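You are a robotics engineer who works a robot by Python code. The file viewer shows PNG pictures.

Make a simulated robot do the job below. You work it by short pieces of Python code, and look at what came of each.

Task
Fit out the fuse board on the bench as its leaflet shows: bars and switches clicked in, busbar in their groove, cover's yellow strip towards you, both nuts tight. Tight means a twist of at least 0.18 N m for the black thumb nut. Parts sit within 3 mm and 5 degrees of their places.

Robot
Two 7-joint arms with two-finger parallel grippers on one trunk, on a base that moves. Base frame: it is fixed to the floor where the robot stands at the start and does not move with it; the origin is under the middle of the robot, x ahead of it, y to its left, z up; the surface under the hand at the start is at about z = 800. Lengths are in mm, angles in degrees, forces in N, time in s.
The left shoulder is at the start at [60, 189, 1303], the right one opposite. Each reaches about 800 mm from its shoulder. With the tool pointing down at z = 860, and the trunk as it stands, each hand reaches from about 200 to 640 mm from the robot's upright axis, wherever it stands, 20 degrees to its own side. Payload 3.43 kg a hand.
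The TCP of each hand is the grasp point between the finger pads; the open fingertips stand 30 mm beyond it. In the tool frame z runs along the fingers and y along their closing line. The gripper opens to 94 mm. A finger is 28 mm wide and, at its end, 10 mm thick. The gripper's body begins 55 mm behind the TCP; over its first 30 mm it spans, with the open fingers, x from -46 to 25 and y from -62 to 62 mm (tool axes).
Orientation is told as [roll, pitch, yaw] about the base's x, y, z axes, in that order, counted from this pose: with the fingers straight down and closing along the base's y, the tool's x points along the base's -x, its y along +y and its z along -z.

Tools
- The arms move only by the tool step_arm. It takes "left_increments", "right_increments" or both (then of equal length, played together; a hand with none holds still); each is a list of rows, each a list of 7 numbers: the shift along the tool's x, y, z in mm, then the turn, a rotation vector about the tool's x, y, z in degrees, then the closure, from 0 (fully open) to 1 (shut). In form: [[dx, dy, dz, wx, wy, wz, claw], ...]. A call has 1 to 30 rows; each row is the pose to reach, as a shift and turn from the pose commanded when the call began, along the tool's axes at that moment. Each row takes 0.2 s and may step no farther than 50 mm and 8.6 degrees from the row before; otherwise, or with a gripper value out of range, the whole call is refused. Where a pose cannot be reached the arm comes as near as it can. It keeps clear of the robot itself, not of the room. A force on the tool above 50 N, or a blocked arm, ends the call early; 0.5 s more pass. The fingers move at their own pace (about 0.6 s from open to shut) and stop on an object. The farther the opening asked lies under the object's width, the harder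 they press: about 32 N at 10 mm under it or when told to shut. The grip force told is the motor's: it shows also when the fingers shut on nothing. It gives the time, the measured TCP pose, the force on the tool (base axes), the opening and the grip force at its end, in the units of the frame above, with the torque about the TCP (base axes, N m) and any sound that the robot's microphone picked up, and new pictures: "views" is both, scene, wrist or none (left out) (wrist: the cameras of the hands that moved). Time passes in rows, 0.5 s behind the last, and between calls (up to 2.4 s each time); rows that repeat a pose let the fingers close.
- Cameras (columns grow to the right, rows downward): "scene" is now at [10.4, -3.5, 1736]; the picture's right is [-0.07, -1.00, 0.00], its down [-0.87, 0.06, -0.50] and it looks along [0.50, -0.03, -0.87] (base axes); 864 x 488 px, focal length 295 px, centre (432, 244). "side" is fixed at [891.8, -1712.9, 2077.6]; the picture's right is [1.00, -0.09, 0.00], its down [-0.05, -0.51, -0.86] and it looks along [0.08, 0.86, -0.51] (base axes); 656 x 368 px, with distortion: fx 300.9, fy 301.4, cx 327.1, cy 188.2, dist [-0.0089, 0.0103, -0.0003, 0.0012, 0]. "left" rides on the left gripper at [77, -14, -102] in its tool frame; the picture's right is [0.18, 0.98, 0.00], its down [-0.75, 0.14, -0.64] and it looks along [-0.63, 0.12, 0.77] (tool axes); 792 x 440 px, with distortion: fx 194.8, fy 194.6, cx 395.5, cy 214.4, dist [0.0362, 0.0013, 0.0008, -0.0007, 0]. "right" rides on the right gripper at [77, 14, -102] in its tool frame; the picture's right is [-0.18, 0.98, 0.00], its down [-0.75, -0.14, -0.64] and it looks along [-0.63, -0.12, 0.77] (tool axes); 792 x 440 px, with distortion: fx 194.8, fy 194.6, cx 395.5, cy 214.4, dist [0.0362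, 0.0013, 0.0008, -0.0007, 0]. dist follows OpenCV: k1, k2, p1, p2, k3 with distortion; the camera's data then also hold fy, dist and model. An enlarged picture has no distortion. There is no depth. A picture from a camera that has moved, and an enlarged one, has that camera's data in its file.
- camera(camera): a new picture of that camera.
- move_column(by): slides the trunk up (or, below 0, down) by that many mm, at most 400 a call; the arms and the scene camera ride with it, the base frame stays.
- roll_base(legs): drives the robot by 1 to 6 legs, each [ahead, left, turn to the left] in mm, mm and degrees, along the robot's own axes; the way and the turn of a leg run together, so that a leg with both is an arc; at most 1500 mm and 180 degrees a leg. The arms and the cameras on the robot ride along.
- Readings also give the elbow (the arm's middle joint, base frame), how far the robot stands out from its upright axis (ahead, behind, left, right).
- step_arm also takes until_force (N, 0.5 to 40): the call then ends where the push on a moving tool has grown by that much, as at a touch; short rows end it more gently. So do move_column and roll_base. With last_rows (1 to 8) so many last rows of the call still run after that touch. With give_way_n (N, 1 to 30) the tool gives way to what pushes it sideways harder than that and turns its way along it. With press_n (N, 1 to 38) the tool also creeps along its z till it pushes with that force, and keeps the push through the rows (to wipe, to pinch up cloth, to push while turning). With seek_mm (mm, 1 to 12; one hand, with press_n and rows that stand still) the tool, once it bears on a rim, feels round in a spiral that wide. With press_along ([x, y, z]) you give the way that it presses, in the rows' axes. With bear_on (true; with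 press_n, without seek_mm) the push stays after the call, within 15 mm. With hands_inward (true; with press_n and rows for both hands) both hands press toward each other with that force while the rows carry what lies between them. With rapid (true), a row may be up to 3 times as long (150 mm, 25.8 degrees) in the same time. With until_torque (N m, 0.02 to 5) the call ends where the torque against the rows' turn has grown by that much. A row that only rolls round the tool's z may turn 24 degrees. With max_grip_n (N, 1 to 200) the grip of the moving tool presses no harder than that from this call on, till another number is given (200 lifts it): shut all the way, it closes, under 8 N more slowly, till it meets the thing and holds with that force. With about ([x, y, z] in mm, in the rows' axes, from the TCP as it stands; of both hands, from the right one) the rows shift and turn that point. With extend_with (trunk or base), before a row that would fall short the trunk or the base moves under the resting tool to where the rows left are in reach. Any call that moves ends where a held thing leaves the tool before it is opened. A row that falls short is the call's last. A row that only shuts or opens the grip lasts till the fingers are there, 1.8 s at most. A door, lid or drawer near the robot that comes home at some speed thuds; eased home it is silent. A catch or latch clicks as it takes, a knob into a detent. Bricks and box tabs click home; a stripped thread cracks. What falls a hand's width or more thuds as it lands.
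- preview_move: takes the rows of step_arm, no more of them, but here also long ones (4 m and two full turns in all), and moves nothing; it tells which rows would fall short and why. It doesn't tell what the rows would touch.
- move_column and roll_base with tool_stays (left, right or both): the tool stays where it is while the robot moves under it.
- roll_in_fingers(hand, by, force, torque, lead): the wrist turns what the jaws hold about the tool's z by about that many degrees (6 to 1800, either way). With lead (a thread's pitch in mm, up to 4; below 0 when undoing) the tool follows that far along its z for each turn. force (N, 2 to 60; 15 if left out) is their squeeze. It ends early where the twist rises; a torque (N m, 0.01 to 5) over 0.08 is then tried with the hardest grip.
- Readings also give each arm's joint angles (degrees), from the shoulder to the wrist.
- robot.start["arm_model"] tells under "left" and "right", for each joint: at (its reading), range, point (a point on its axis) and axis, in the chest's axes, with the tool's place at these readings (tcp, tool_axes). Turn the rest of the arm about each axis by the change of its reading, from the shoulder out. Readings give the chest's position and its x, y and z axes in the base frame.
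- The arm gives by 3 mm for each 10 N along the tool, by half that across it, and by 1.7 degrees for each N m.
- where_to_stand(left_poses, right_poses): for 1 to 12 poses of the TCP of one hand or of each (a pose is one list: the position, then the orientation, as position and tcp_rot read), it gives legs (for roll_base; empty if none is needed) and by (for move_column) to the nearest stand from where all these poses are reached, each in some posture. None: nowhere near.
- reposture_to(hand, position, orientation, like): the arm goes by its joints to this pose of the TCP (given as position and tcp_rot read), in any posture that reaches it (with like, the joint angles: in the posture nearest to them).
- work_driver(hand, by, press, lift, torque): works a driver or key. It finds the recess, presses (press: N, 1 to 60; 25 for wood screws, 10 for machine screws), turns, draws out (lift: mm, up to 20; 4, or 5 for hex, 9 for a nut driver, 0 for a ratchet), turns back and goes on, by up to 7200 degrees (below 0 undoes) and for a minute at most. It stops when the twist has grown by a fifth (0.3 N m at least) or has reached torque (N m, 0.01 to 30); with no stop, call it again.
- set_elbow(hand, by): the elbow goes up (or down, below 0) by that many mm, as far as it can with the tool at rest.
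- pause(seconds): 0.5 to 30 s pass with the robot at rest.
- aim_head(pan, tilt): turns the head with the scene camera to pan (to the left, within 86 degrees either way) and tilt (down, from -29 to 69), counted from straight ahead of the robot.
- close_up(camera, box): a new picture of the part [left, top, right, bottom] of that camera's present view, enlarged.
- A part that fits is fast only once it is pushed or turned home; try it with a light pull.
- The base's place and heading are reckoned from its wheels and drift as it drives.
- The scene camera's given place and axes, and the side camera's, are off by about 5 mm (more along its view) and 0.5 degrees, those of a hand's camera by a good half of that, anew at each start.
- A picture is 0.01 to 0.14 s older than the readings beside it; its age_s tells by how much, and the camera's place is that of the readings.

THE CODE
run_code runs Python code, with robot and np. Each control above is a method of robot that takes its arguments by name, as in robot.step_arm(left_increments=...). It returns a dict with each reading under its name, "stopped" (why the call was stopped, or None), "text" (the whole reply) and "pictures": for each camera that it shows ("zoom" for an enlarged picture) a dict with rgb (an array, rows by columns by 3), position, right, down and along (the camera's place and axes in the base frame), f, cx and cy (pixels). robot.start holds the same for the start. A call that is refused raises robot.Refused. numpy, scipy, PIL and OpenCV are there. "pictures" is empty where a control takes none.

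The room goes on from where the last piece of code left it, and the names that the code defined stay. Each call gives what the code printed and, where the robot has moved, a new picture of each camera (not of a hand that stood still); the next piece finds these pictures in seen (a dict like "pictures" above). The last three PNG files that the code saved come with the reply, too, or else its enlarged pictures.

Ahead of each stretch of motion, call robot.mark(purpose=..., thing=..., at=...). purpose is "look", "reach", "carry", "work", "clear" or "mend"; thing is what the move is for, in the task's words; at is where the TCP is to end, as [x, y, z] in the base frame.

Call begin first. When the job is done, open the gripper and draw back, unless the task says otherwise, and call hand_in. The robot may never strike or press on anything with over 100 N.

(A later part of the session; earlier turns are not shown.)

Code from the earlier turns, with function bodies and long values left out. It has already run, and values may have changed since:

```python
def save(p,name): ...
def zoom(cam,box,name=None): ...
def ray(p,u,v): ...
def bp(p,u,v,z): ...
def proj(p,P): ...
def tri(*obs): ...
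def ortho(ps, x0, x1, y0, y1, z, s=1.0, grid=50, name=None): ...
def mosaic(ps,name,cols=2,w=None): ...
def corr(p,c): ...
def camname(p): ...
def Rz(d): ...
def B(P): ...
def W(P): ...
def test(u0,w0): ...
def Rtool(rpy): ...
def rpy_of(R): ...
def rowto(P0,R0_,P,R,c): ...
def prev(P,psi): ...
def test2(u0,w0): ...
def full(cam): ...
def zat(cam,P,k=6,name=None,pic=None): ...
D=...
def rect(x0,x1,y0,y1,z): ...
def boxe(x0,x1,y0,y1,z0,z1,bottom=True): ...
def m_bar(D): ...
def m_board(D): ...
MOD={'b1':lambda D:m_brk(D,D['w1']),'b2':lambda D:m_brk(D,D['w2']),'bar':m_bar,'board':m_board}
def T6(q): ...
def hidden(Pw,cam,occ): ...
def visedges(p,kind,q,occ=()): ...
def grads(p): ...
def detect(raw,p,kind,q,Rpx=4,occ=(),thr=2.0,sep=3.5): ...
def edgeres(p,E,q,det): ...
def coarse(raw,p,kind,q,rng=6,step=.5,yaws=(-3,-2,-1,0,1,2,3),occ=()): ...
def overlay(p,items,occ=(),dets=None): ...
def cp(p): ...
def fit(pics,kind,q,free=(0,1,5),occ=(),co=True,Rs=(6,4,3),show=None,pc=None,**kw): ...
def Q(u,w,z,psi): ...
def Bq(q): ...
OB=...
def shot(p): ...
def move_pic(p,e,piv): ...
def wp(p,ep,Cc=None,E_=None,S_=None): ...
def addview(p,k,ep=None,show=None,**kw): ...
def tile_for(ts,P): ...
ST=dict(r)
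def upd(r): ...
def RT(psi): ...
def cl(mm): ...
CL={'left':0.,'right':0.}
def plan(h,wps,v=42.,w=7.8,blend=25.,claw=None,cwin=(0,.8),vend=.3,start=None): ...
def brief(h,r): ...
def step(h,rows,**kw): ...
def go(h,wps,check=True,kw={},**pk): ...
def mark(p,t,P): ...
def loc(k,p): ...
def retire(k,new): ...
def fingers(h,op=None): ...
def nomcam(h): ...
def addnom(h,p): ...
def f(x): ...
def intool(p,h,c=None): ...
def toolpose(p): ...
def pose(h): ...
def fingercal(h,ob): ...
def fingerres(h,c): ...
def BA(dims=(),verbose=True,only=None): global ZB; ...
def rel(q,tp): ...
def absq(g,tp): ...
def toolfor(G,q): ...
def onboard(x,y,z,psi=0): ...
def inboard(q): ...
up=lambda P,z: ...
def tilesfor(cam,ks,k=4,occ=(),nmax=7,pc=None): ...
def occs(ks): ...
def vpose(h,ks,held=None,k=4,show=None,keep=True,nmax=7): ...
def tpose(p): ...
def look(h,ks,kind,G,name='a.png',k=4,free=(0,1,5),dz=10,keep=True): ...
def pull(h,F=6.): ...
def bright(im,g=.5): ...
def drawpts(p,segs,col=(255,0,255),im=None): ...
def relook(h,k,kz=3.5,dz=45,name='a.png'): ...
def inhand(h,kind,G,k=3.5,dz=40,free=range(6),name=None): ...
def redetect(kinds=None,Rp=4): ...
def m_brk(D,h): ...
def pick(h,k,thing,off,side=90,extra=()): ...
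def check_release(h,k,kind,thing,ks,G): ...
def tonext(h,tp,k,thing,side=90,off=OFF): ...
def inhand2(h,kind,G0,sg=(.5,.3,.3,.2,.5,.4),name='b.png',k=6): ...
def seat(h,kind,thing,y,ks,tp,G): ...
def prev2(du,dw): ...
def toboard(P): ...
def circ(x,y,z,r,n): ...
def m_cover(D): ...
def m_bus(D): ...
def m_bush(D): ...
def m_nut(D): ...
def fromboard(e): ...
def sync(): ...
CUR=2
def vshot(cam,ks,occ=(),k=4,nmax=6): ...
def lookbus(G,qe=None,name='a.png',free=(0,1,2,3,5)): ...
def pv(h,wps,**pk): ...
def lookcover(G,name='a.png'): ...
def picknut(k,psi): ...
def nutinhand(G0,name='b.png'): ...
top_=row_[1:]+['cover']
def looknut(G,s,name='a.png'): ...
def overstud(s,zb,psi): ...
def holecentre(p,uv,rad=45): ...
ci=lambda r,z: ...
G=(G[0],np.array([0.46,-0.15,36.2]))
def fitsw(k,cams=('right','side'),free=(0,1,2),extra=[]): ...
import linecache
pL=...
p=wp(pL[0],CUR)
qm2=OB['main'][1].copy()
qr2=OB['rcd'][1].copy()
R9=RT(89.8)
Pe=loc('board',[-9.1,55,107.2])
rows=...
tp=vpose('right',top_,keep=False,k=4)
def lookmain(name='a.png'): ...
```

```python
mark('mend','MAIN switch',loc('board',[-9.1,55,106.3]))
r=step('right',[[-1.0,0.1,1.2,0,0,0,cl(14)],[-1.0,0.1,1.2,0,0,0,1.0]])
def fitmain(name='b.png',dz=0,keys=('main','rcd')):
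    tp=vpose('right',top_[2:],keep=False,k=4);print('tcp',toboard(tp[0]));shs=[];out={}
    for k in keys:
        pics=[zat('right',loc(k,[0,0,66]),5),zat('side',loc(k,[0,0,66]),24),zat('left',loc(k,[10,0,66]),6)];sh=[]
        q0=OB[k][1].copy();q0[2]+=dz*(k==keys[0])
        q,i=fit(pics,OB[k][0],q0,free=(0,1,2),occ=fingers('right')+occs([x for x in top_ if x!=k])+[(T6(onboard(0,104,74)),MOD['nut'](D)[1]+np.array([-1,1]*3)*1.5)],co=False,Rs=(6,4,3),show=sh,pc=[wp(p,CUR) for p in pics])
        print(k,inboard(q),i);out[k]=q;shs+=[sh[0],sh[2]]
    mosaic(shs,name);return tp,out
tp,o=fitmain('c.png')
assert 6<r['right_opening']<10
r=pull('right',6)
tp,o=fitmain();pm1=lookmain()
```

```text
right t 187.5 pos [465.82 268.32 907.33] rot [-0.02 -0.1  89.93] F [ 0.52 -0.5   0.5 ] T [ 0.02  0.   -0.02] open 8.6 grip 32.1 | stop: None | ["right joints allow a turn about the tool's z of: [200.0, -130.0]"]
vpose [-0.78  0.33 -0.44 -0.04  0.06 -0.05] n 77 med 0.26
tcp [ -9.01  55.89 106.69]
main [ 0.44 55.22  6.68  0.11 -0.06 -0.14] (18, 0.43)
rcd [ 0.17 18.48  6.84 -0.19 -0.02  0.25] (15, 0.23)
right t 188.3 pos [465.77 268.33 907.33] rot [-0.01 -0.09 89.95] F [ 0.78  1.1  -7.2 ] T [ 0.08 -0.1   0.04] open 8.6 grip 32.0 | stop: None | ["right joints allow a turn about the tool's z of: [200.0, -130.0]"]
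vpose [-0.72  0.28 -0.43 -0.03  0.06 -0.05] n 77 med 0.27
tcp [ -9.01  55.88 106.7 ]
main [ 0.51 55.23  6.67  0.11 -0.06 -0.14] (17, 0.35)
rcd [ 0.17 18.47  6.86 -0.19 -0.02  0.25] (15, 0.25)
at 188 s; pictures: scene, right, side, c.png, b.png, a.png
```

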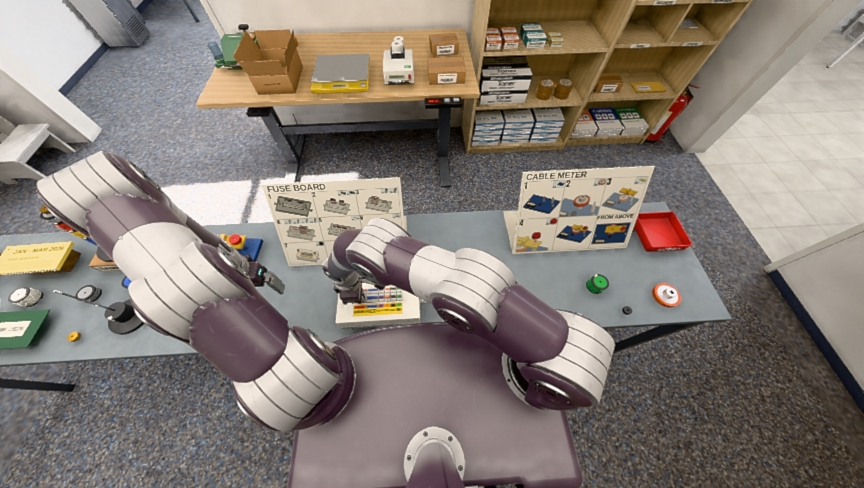

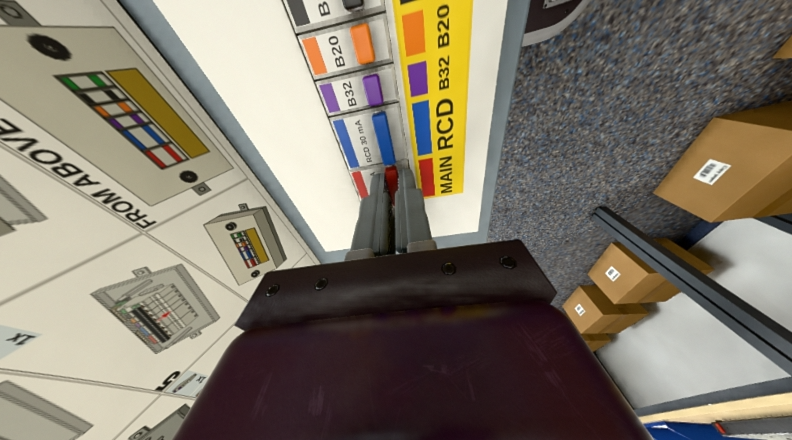

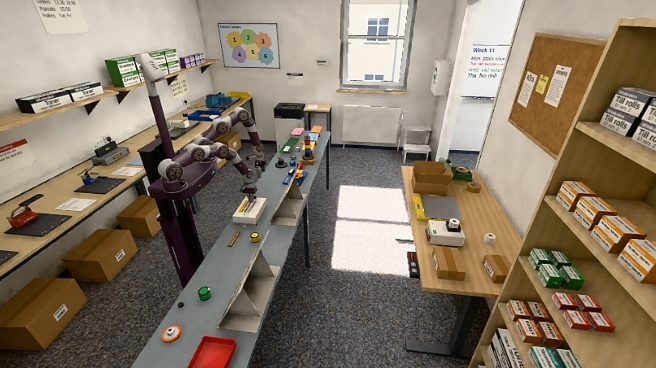

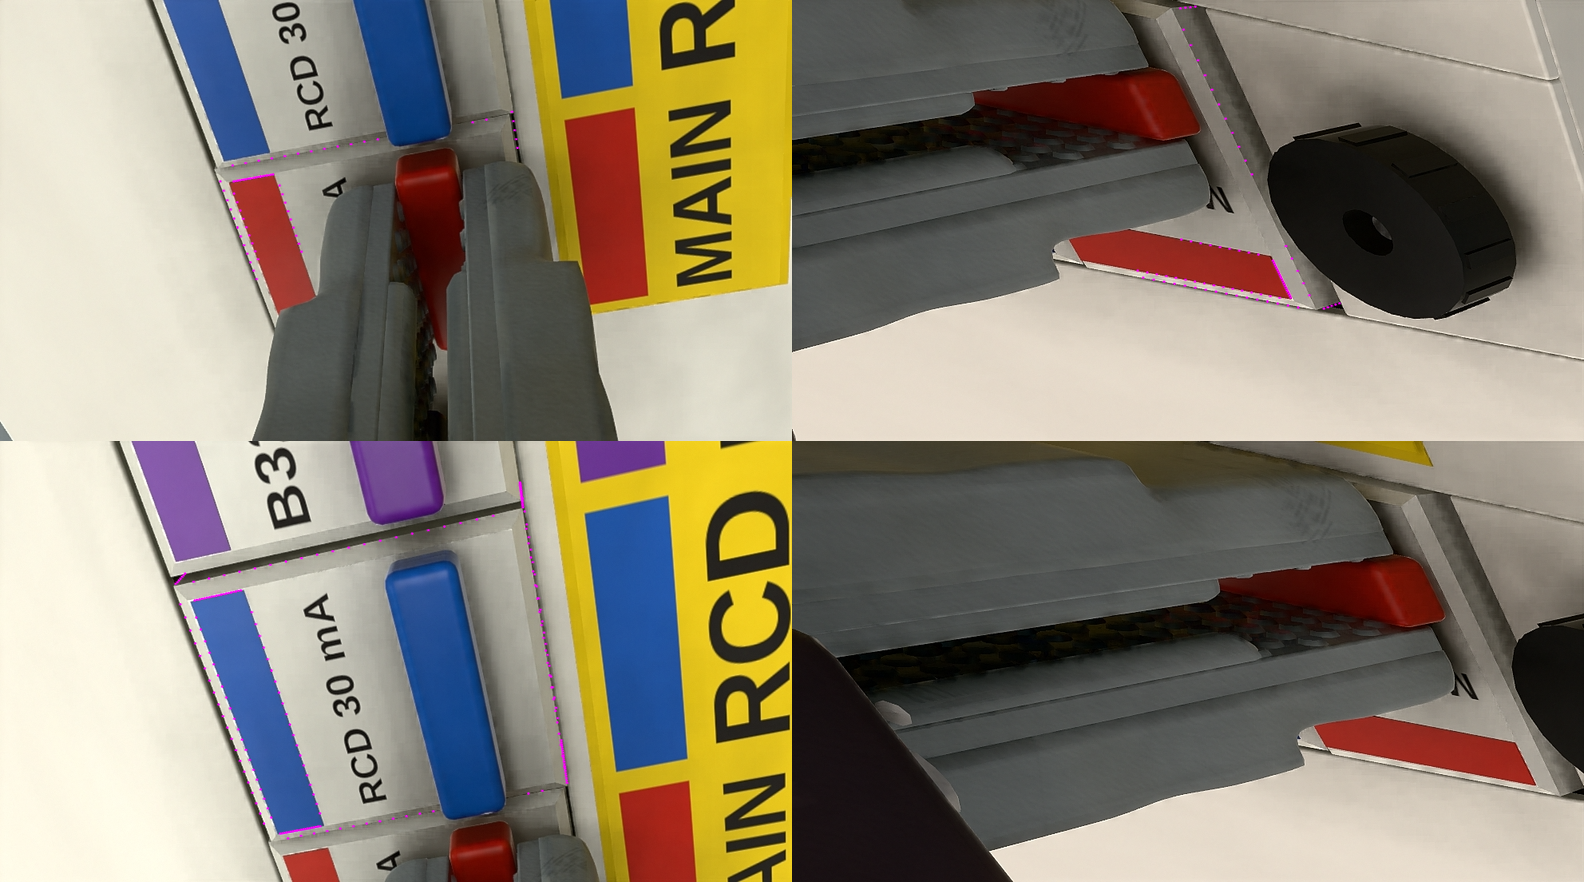

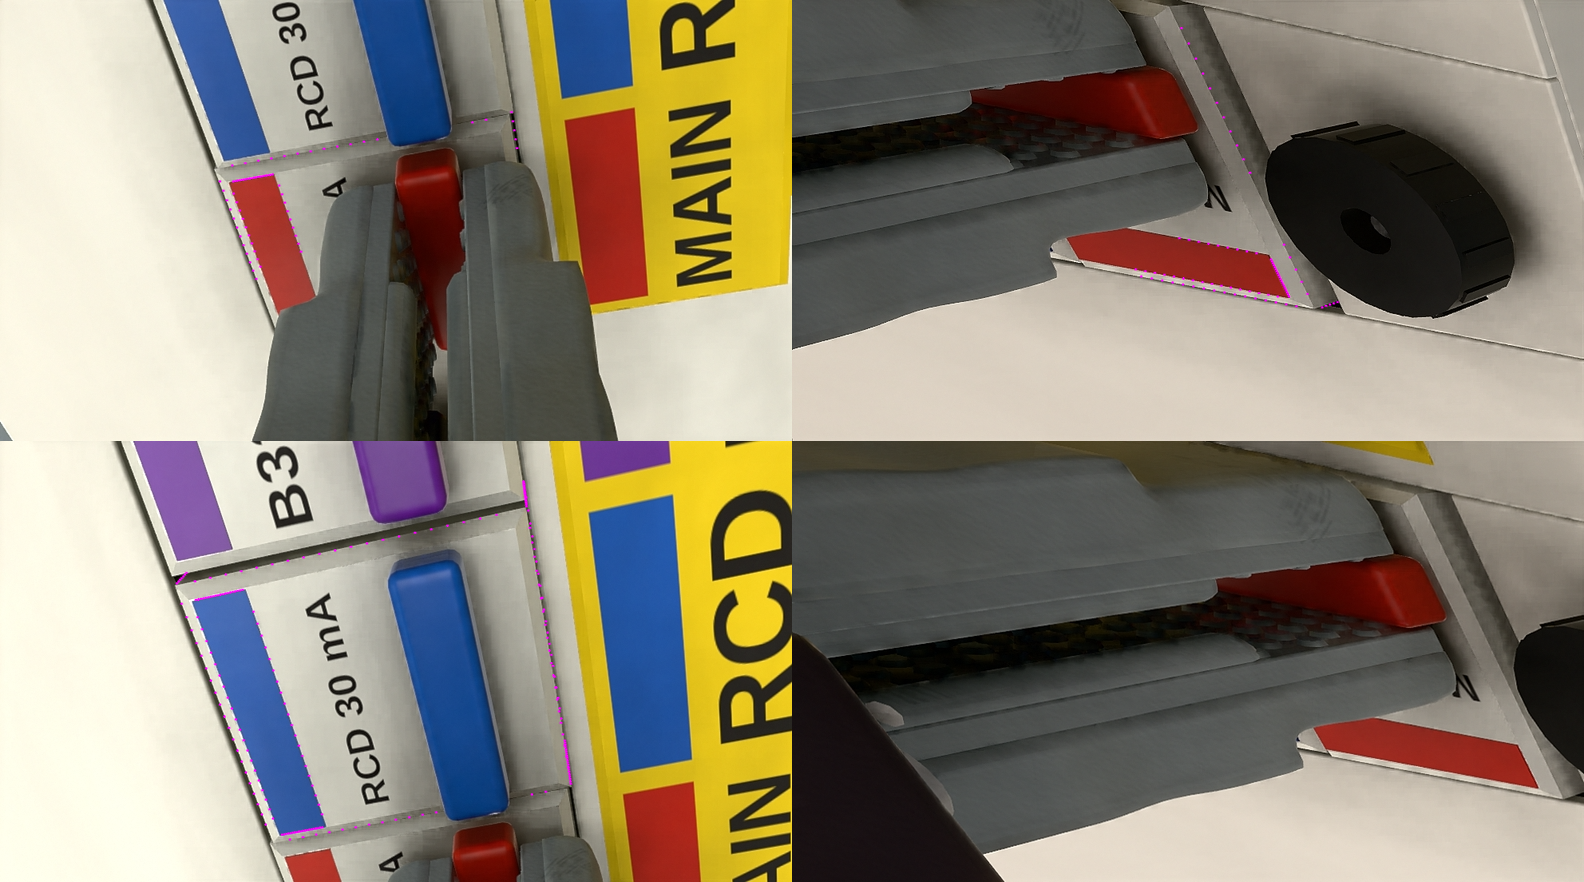

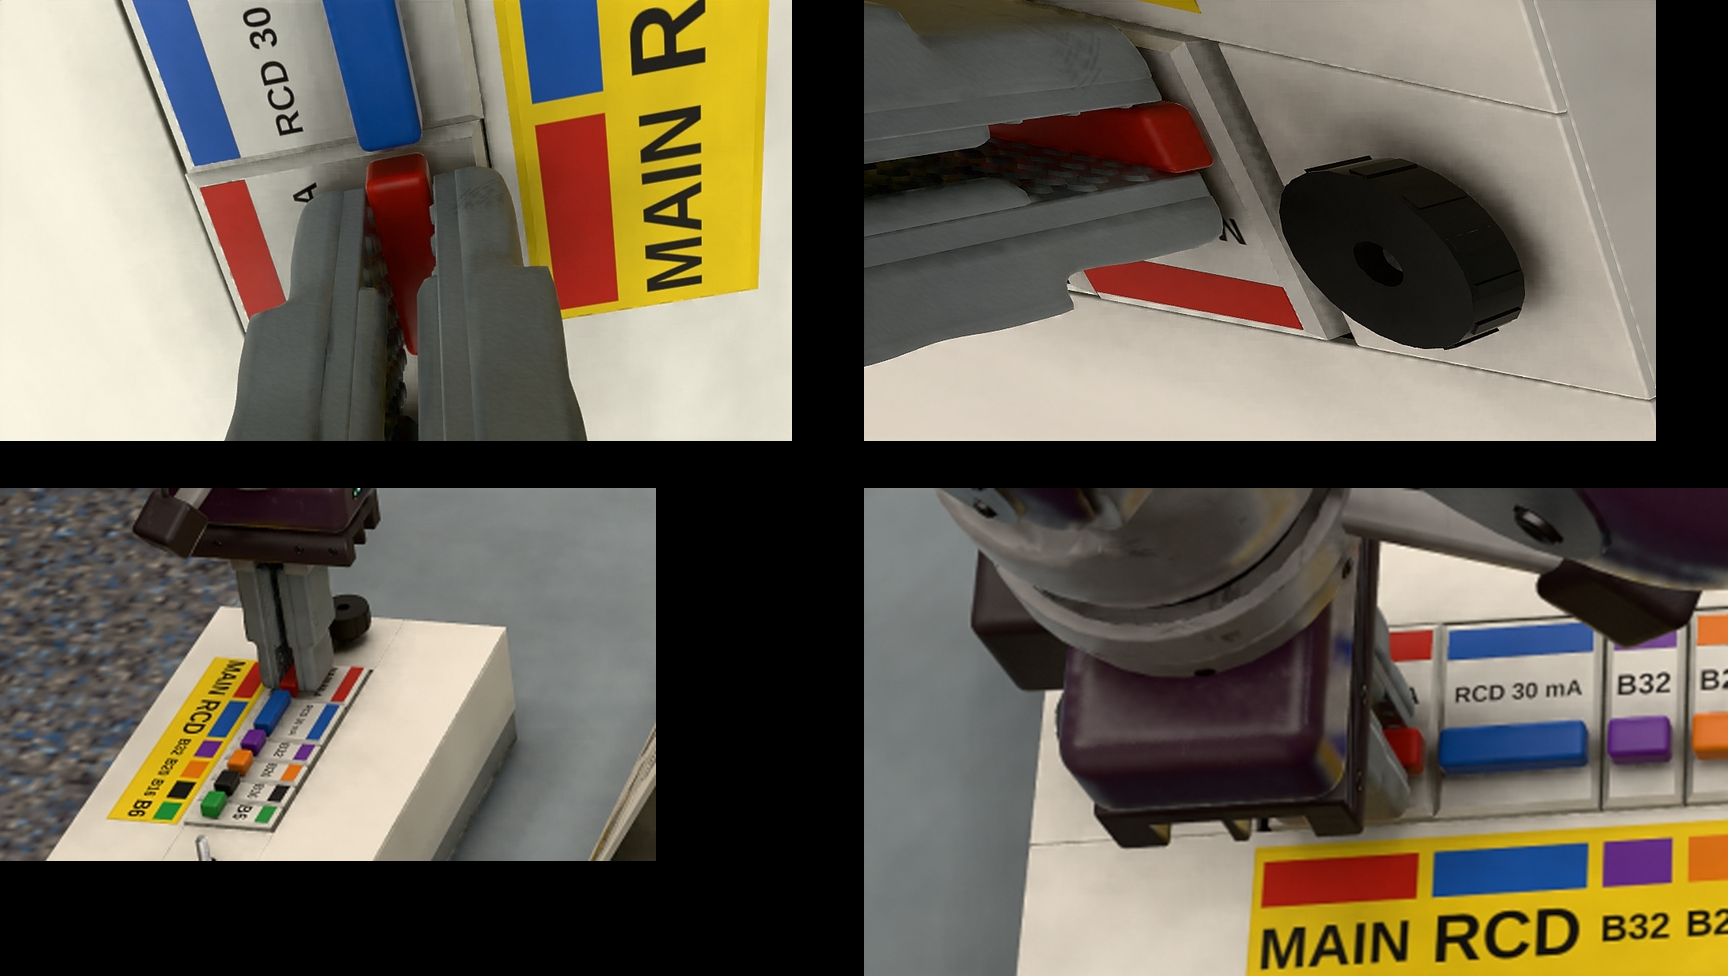

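```python
OB['main']=('b2',o['main']);OB['rcd']=('b2',o['rcd'])
mark('clear','MAIN switch',up(tp[0],926))
r=step('right',[[0,0,2.0,0,0,0,cl(18)]])
tp=vpose('right',top_,keep=False,k=4);print(toboard(tp[0]))
Pe=loc('board',[0.1,103.8,112])
mark('reach','thumb nut',Pe)
r=go('right',[(up(tp[0],926),None),(loc('board',[-2,95,128]),RT(190)),(loc('board',[0.1,103.8,125]),RT(215)),(Pe,RT(215))],start=tp,v=16,w=8.3,blend=5,claw=cl(35),cwin=(.1,.5),vend=.5)
OB['nutL']=('nut',onboard(0.1,103.8,75))
def seenut(s,zt,name='a.png',cams=('right','left','side','scene')):
    ocn=[(T6(onboard(0,s*104,zt-14.5)),MOD['nut'](D)[1]+np.array([-1,1]*3)*1.5)]
    tp=vpose('right',top_,('nut',(G[0],np.array([0,0,36.]))),keep=False,k=4);print('tcp',toboard(tp[0]))
    ps=[zat(c,loc('board',[0,s*104,82]),{'right':6,'left':6,'side':14,'scene':14}[c]) for c in cams]
    ims=[drawpts(wp(p,CUR),[(loc('board',[0.1,s*103.9,70.3]),loc('board',[0.1,s*103.9,zt]))],(0,255,0),overlay(wp(p,CUR),[('nut',onboard(0.1,s*103.9,zt-D['nhh']))],fingers('right'))) for p in ps[:2]]
    mosaic(ims+ps[2:],name);return tp,ps
tp,ps=seenut(1,89.5)
```

```text
right t 189.1 pos [465.   267.75 906.56] rot [ 0.01 -0.05 89.74] F [-0.42 -0.4   0.3 ] T [-0.03  0.    0.01] open 17.6 grip 0.1 | stop: None | ["right joints allow a turn about the tool's z of: [200.0, -130.0]"]
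vpose [ 0.68  1.13 -0.02 -0.05  0.16  0.15] n 106 med 0.28
[ -9.04  56.42 106.27]
right t 193.3 pos [473.59 315.51 912.37] rot [   0.21   -0.02 -145.12] F [ 0.58 -0.28 -0.3 ] T [-0.04 -0.02  0.01] open 34.4 grip 0.1 | stop: None | ["right joints allow a turn about the tool's z of: [330.0, -10.0]"]
vpose [ 0.33  0.8  -0.76 -0.02  0.    0.23] n 88 med 0.32
tcp [ -0.31 103.59 111.49]
at 193 s; pictures: scene, right, side, a.png
```

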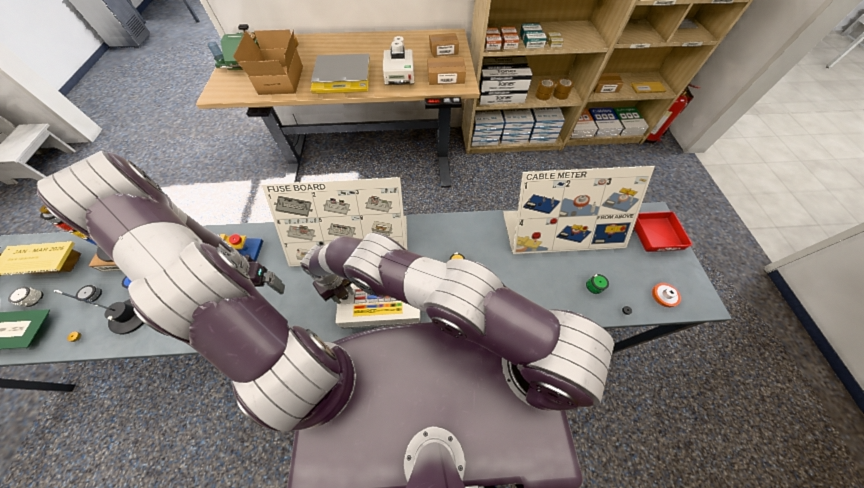

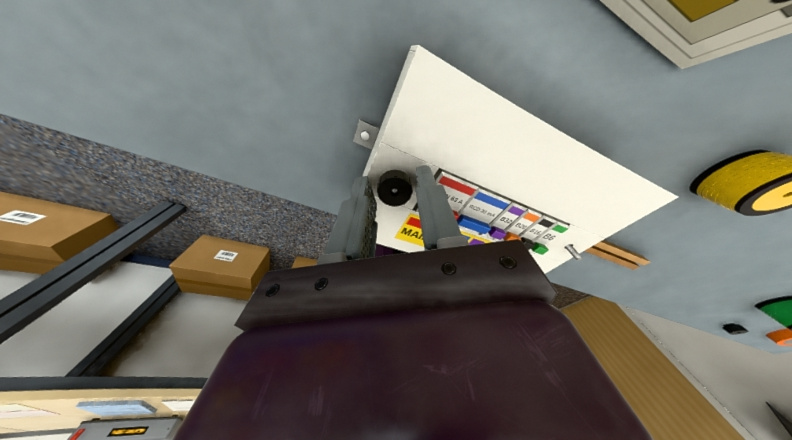

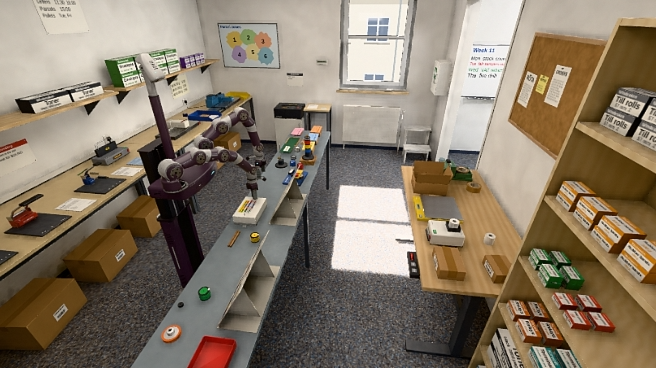

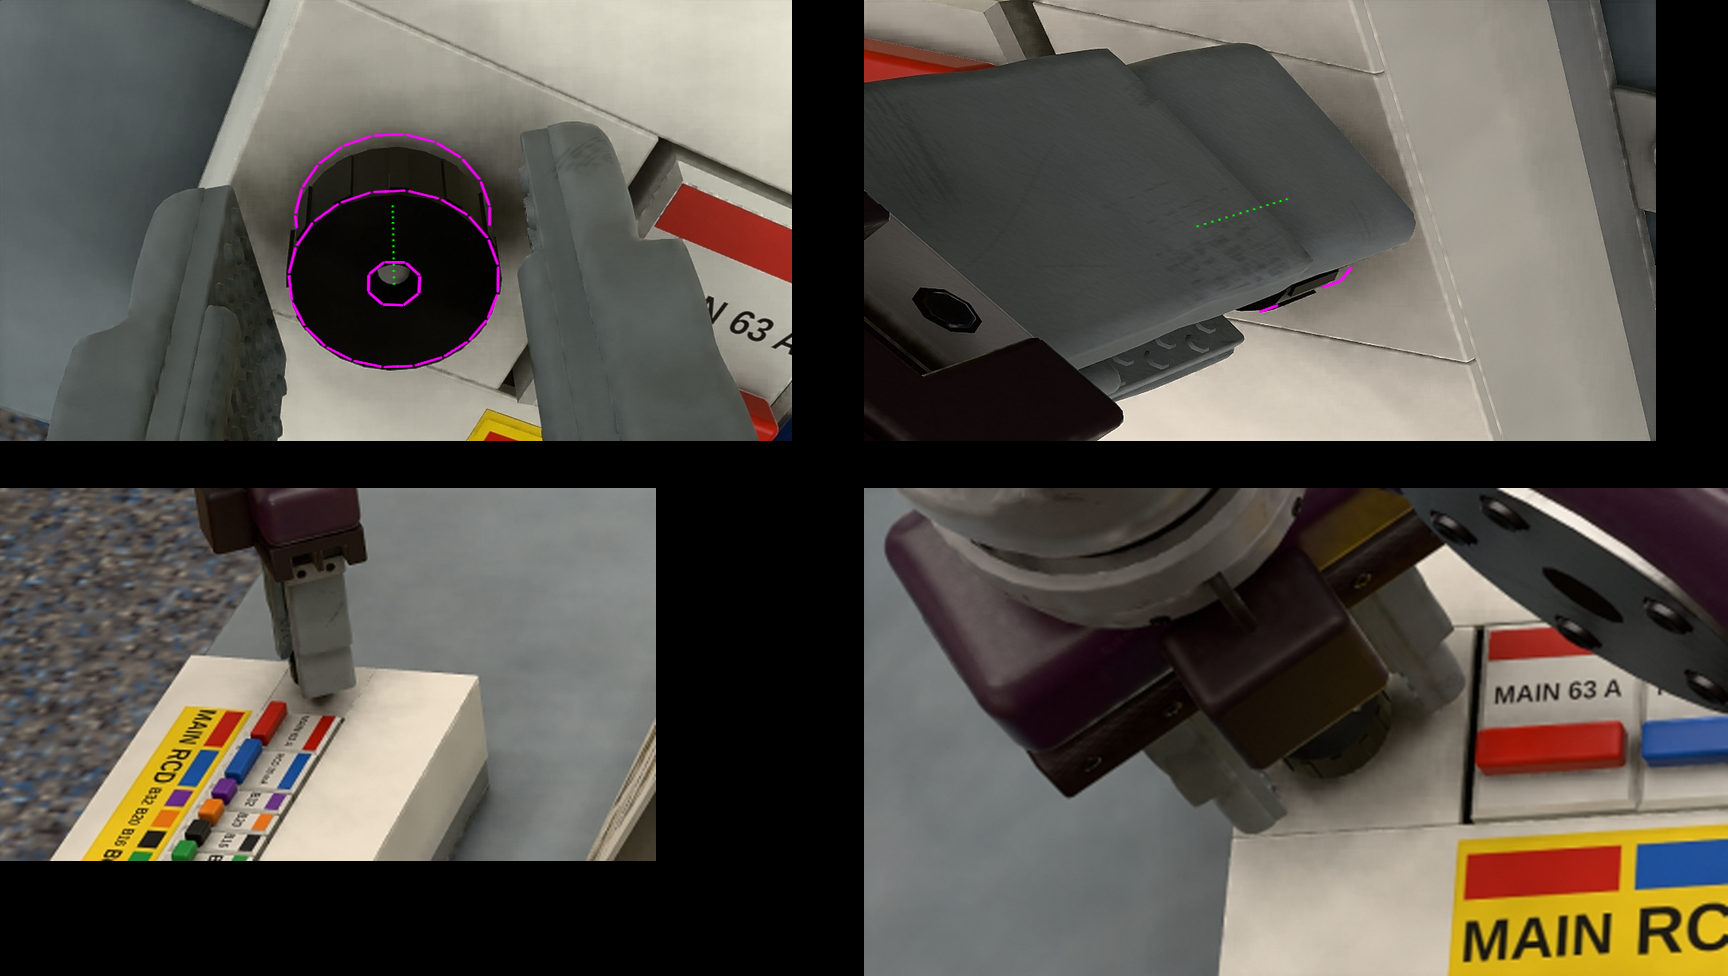

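```python
def centre(tp,s,z=None):
    t=toboard(tp[0]);d=tp[1].T@(loc('board',[0.1,s*103.9,t[2] if z is None else z])-tp[0]);return [float(x) for x in d]
def ramp(A,mx=23.5,first=(9,18),last=(16,8)):
    rest=abs(A)-sum(first)-sum(last);n=int(np.ceil(rest/mx));return np.sign(A)*np.cumsum(list(first)+[rest/n]*n+list(last))
def nuttop(s,zt,tp,p):
    q0=onboard(0.1,s*103.9,zt-D['nhh'])
    uv=proj(wp(p,CUR),loc(q0,[0,0,D['nhh']]));return uv
def turn(A=320,ut=0.1):
    rows=[[0,0,0,0,0,float(a),1.0] for a in ramp(A)]
    t=robot.preview_move(right_increments=rows)['text'];assert 'every row' in t,t
    return step('right',rows,press_n=3,until_torque=ut)
mark('work','thumb nut',loc('board',[0.1,103.9,110.6]))
r=step('right',[centre(tp,1)+[0,0,0,1.0]],max_grip_n=10)
r=turn(320)
tp,ps=seenut(1,88.8)
```

```text
right t 194.3 pos [474.24 316.6  913.71] rot [   0.08    0.27 -145.2 ] F [ 0.09 -1.31  2.5 ] T [-0.06  0.02 -0.03] open 24.4 grip 9.0 | stop: None | ["right joints allow a turn about the tool's z of: [330.0, -10.0]"]
right t 198.0 pos [474.54 316.44 912.29] rot [   0.2     0.34 -105.46] F [-1.75  2.78  3.1 ] T [0.02 0.05 0.02] open 23.7 grip 8.5 | stop: None | ["right joints allow a turn about the tool's z of: [10.0, -330.0]"]
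vpose [-0.13  0.66 -1.08 -0.01  0.04  0.13] n 12 med 0.45
tcp [  0.17 104.49 111.14]
at 198 s; pictures: scene, right, side, a.png
```

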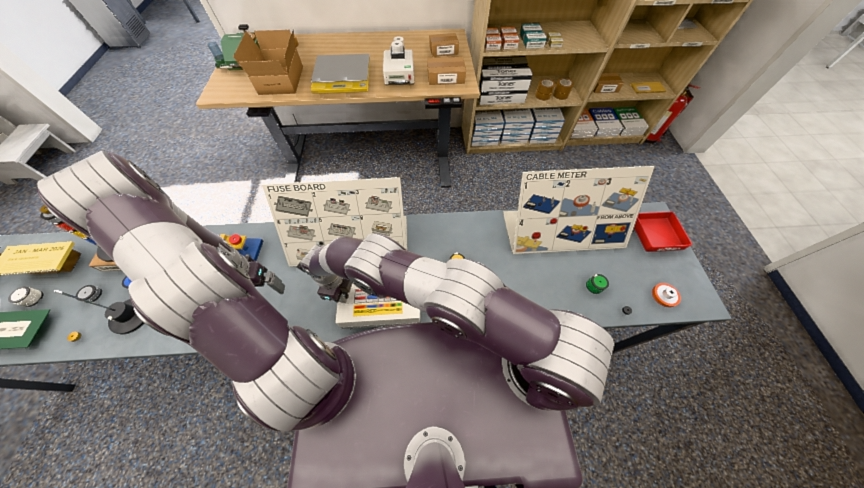

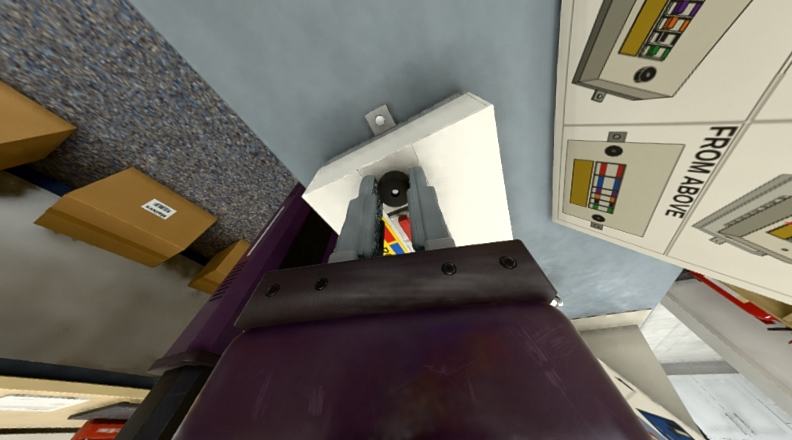

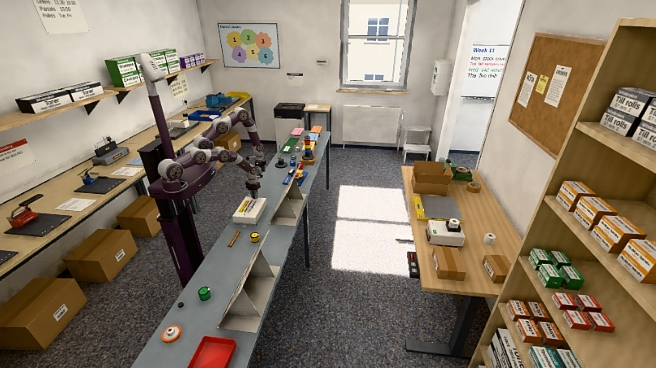

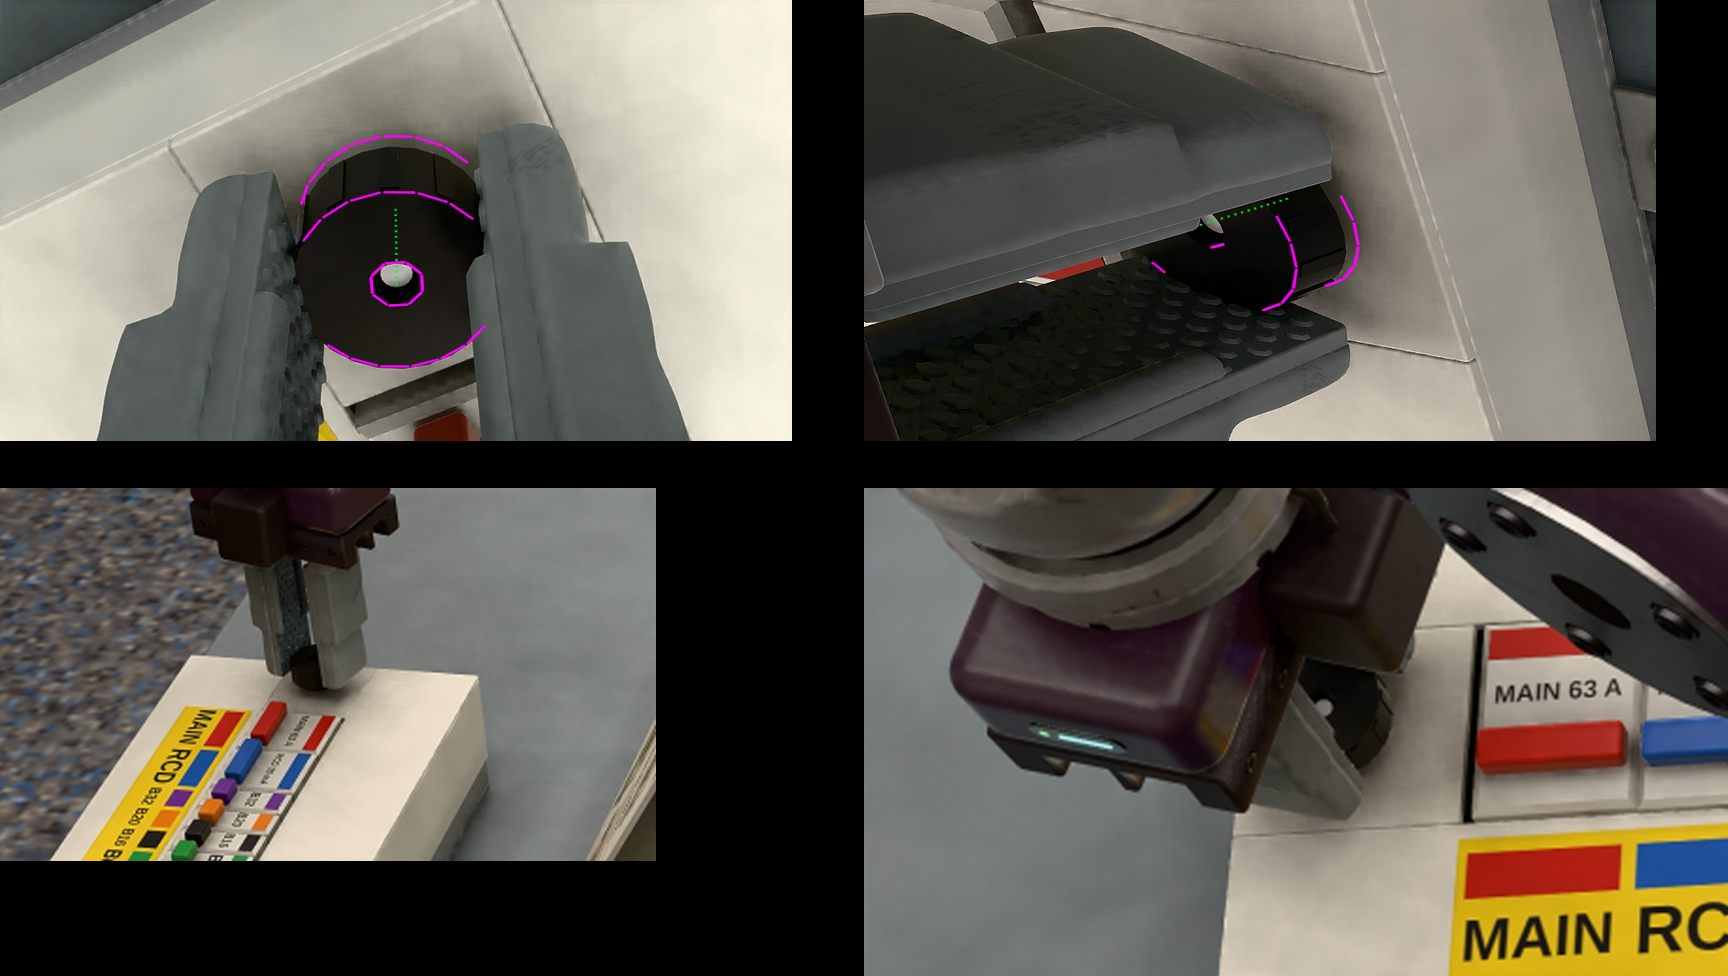

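```python
def back(tp,s,zt,A=320):
    t=toboard(tp[0]);F=np.array(ST['right_force']);Pc=tp[0]-F*[.15,.15,.3]
    dz=float(toboard(Pc)[2]-(zt+22.3));d=tp[1].T@(loc('board',[0.1,s*103.9,toboard(Pc)[2]])-Pc);dx,dy=float(d[0]),float(d[1])
    L=float(toboard(Pc)[2]-117.5)
    a=ramp(-A,first=(8,18),last=(16,6))
    rows=[[0,0,0,0,0,0,cl(32)]]+[[dx,dy,L,0,0,float(x),cl(32)] for x in a[:-1]]+[[dx,dy,dz,0,0,float(a[-1]),cl(32)],[dx,dy,dz,0,0,float(a[-1]),1.0]]
    t=robot.preview_move(right_increments=rows)['text'];assert 'every row' in t,t
    return step('right',rows)
mark('work','thumb nut',loc('board',[0.1,103.9,110.2]))
r=back(tp,1,88.8)
tp,ps=seenut(1,88.8,'b.png')
t=toboard(tp[0]);assert np.abs(t-[0.1,103.9,111.1]).max()<1.6 and 23<r['right_opening']<27
r=turn(320)
tp,ps=seenut(1,87.9)
```

```text
right t 202.7 pos [475.14 314.82 911.71] rot [  -0.26    0.34 -145.17] F [ 1.4   0.62 -0.4 ] T [-0.04 -0.05 -0.08] open 24.4 grip 9.0 | stop: None | ["right joints allow a turn about the tool's z of: [330.0, -10.0]"]
vpose [-0.75  2.32 -0.83 -0.2   0.05  0.3 ] n 80 med 0.33
tcp [ -0.13 103.72 110.88]
right t 206.5 pos [474.26 316.76 909.43] rot [   0.16    0.25 -105.33] F [-0.35  2.48  2.3 ] T [ 0.04 -0.02 -0.01] open 23.7 grip 9.3 | stop: None | ["right joints allow a turn about the tool's z of: [10.0, -330.0]"]
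vpose [ 0.03  0.07  0.28 -0.04  0.03  0.07] n 11 med 0.35
tcp [  0.13 104.27 109.65]
at 206 s; pictures: scene, side, b.png, a.png
```

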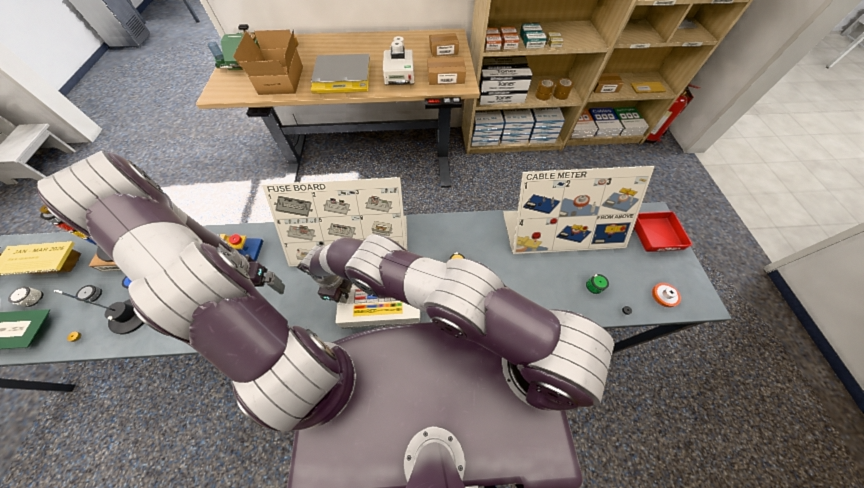

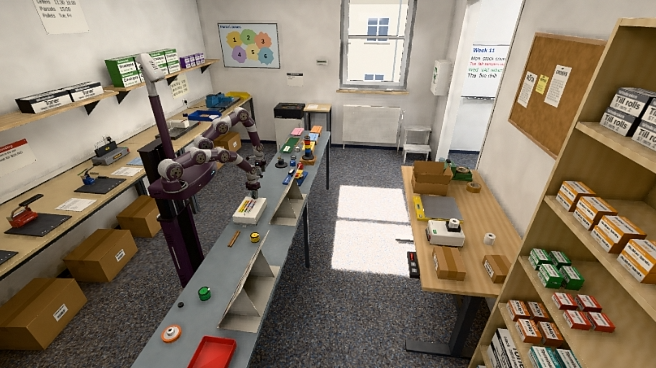

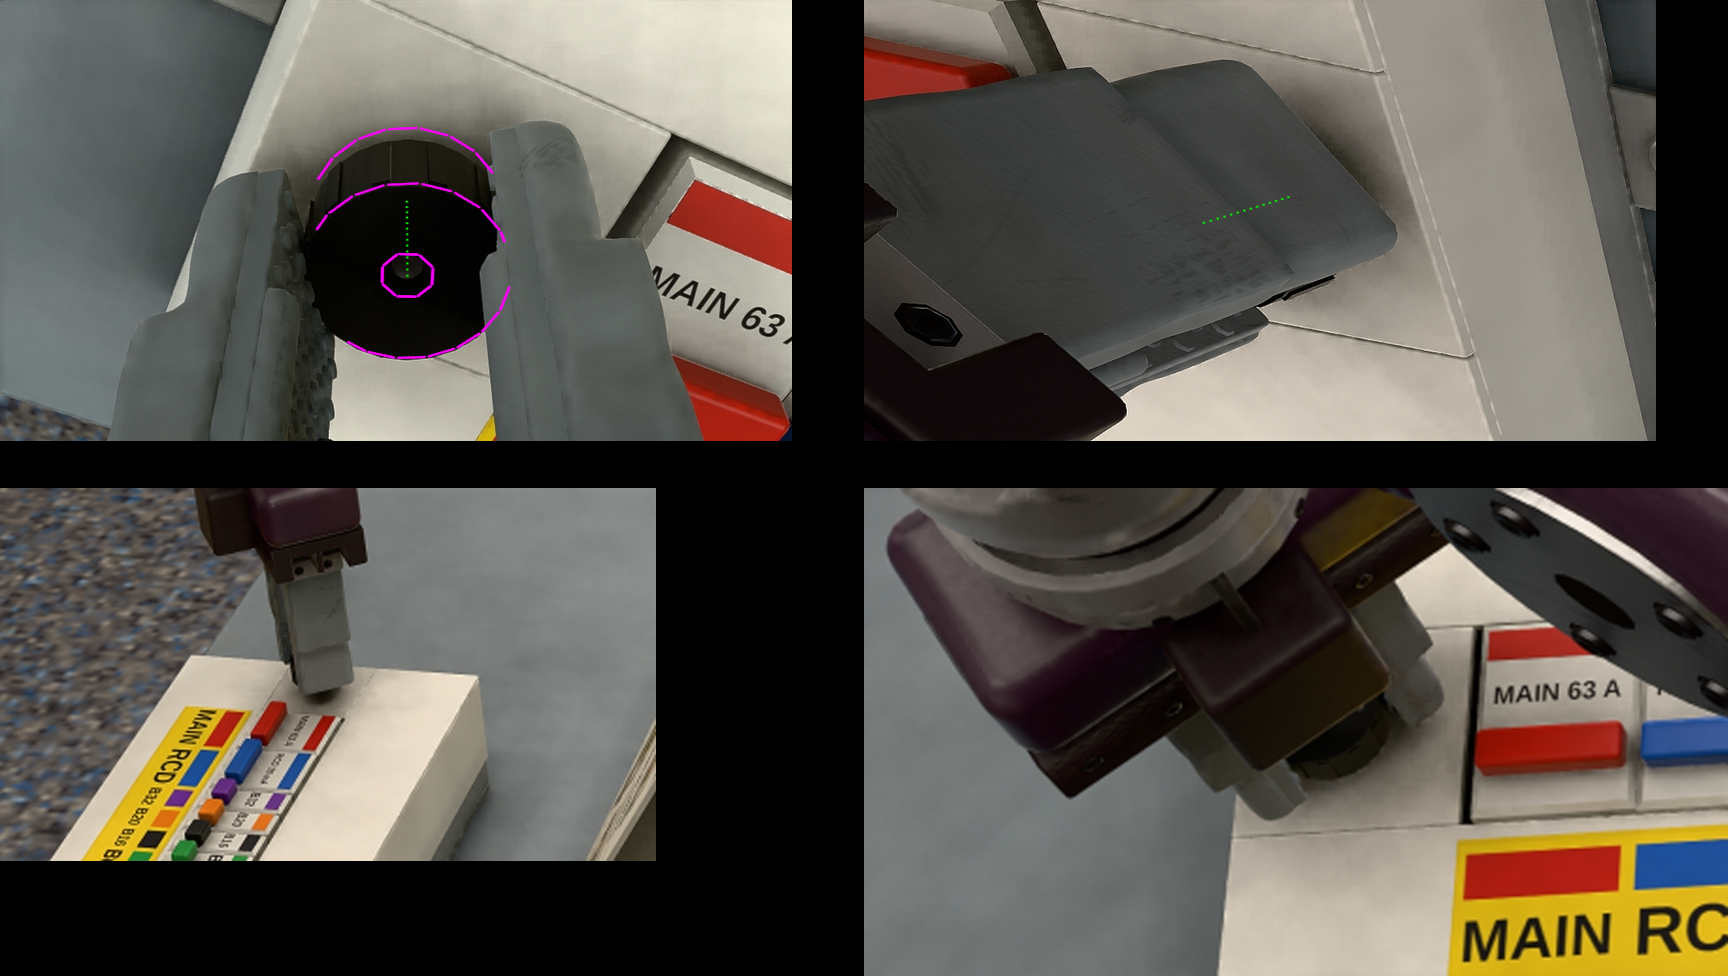

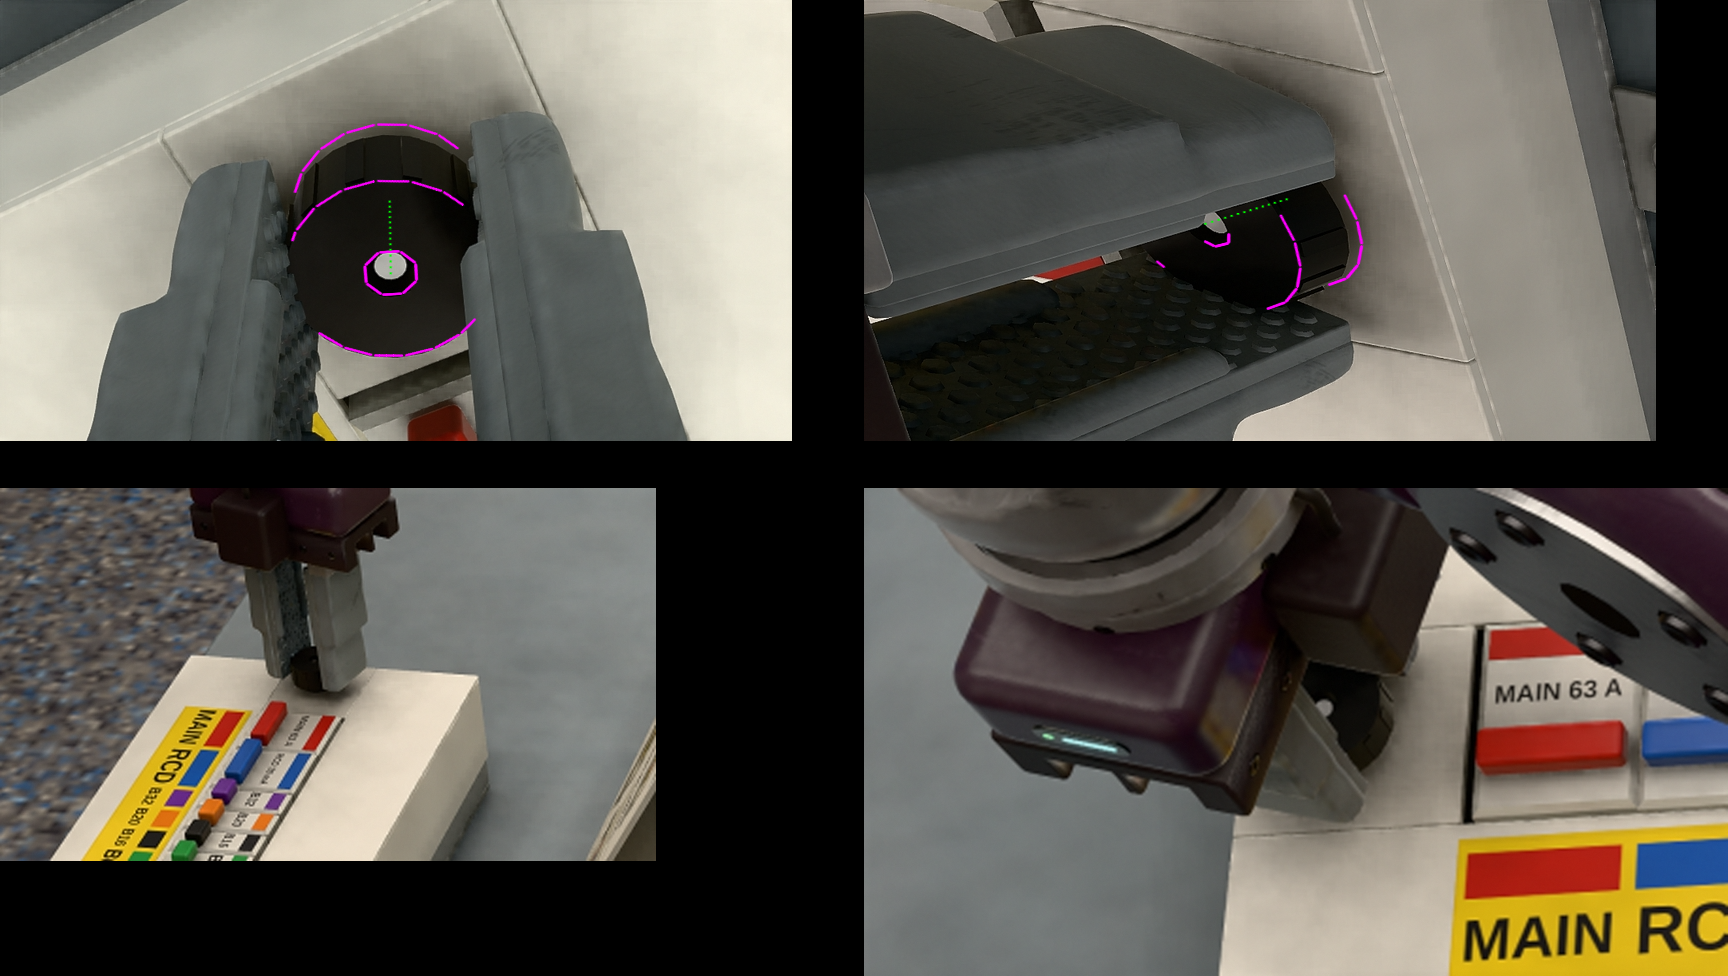

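```python
def rundown(s,zt,tp,n):
    for i in range(n):
        mark('work','thumb nut',loc('board',[0.1,s*103.9,zt+21.4]))
        r=back(tp,s,zt);assert not r['stopped']
        tp,ps=seenut(s,zt,'b.png')
        t=toboard(tp[0]);assert np.abs(t-[0.1,s*103.9,zt+22.3]).max()<1.6 and 23<r['right_opening']<27
        a0=ST['right_joint angles'][6];r=turn(320);da=abs(ST['right_joint angles'][6]-a0);zt-=da/360;print('turned',da,'zt',zt)
        tp,ps=seenut(s,zt)
        if r['stopped']: break
    return r,zt,tp
r,zt,tp=rundown(1,87.9,tp,3)
```

```text
right t 211.4 pos [475.68 315.27 911.79] rot [  -0.06    0.32 -145.06] F [1.27 0.28 0.8 ] T [-0.03 -0.07  0.01] open 24.3 grip 8.8 | stop: None | ["right joints allow a turn about the tool's z of: [330.0, -10.0]"]
vpose [-1.48  1.7  -1.62 -0.12  0.04  0.18] n 78 med 0.32
tcp [ -0.24 103.69 110.13]
right t 215.0 pos [474.97 315.84 909.88] rot [   0.19   -0.02 -105.09] F [-0.44  1.03  3.2 ] T [ 0.04 -0.06  0.03] open 23.6 grip 9.3 | stop: None | ["right joints allow a turn about the tool's z of: [10.0, -330.0]"]
turned 320.1 zt 87.01083333333334
vpose [-0.45  0.93 -0.8   0.03  0.04  0.08] n 12 med 0.5
tcp [  0.16 104.18 108.95]
right t 219.9 pos [473.71 315.66 911.4 ] rot [   0.04   -0.01 -144.92] F [-0.27 -1.09  0.1 ] T [-0.02 -0.01 -0.03] open 24.2 grip 9.2 | stop: None | ["right joints allow a turn about the tool's z of: [330.0, -10.0]"]
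vpose [ 0.16  0.75 -1.7  -0.07  0.01  0.17] n 85 med 0.33
tcp [ -0.38 103.65 109.61]
right t 223.6 pos [475.01 315.65 909.59] rot [   0.15    0.06 -105.27] F [ 0.11 -0.49  3.5 ] T [-0.04  0.    0.06] open 23.7 grip 9.5 | stop: None | ["right joints allow a turn about the tool's z of: [10.0, -330.0]"]
turned 320.4 zt 86.12083333333334
vpose [-0.59  0.88 -1.11 -0.01  0.06  0.07] n 11 med 0.53
tcp [  0.03 103.86 108.41]
right t 228.4 pos [474.54 316.57 911.41] rot [   0.03    0.21 -145.1 ] F [ 1.01 -1.31  0.5 ] T [-0.07  0.   -0.03] open 24.2 grip 8.7 | stop: None | ["right joints allow a turn about the tool's z of: [330.0, -10.0]"]
vpose [-0.53  0.2  -2.62 -0.08  0.05  0.2 ] n 85 med 0.31
tcp [ -0.15 103.79 108.75]
right t 229.4 pos [475.69 315.17 909.61] rot [   0.13   -0.03 -157.99] F [-0.63  0.06 -0.7 ] T [-0.05 -0.01  0.02] open 23.9 grip 7.6 | stop: stopped in row 3 (right hand): the torque grew by the amount asked; the commanded pose is now the measured one | ["right joints allow a turn about the tool's z of: [310.0, -20.0]", 'stopped in row 3 (right hand): the torque grew by the amount asked; the commanded pose is now the measured one']
turned 12.700000000000017 zt 86.08555555555556
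vpose [-1.    2.24 -1.5  -0.11  0.07  0.34] n 115 med 0.31
tcp [  0.06 104.   108.08]
at 229 s; pictures: scene, right, side, b.png, a.png
```

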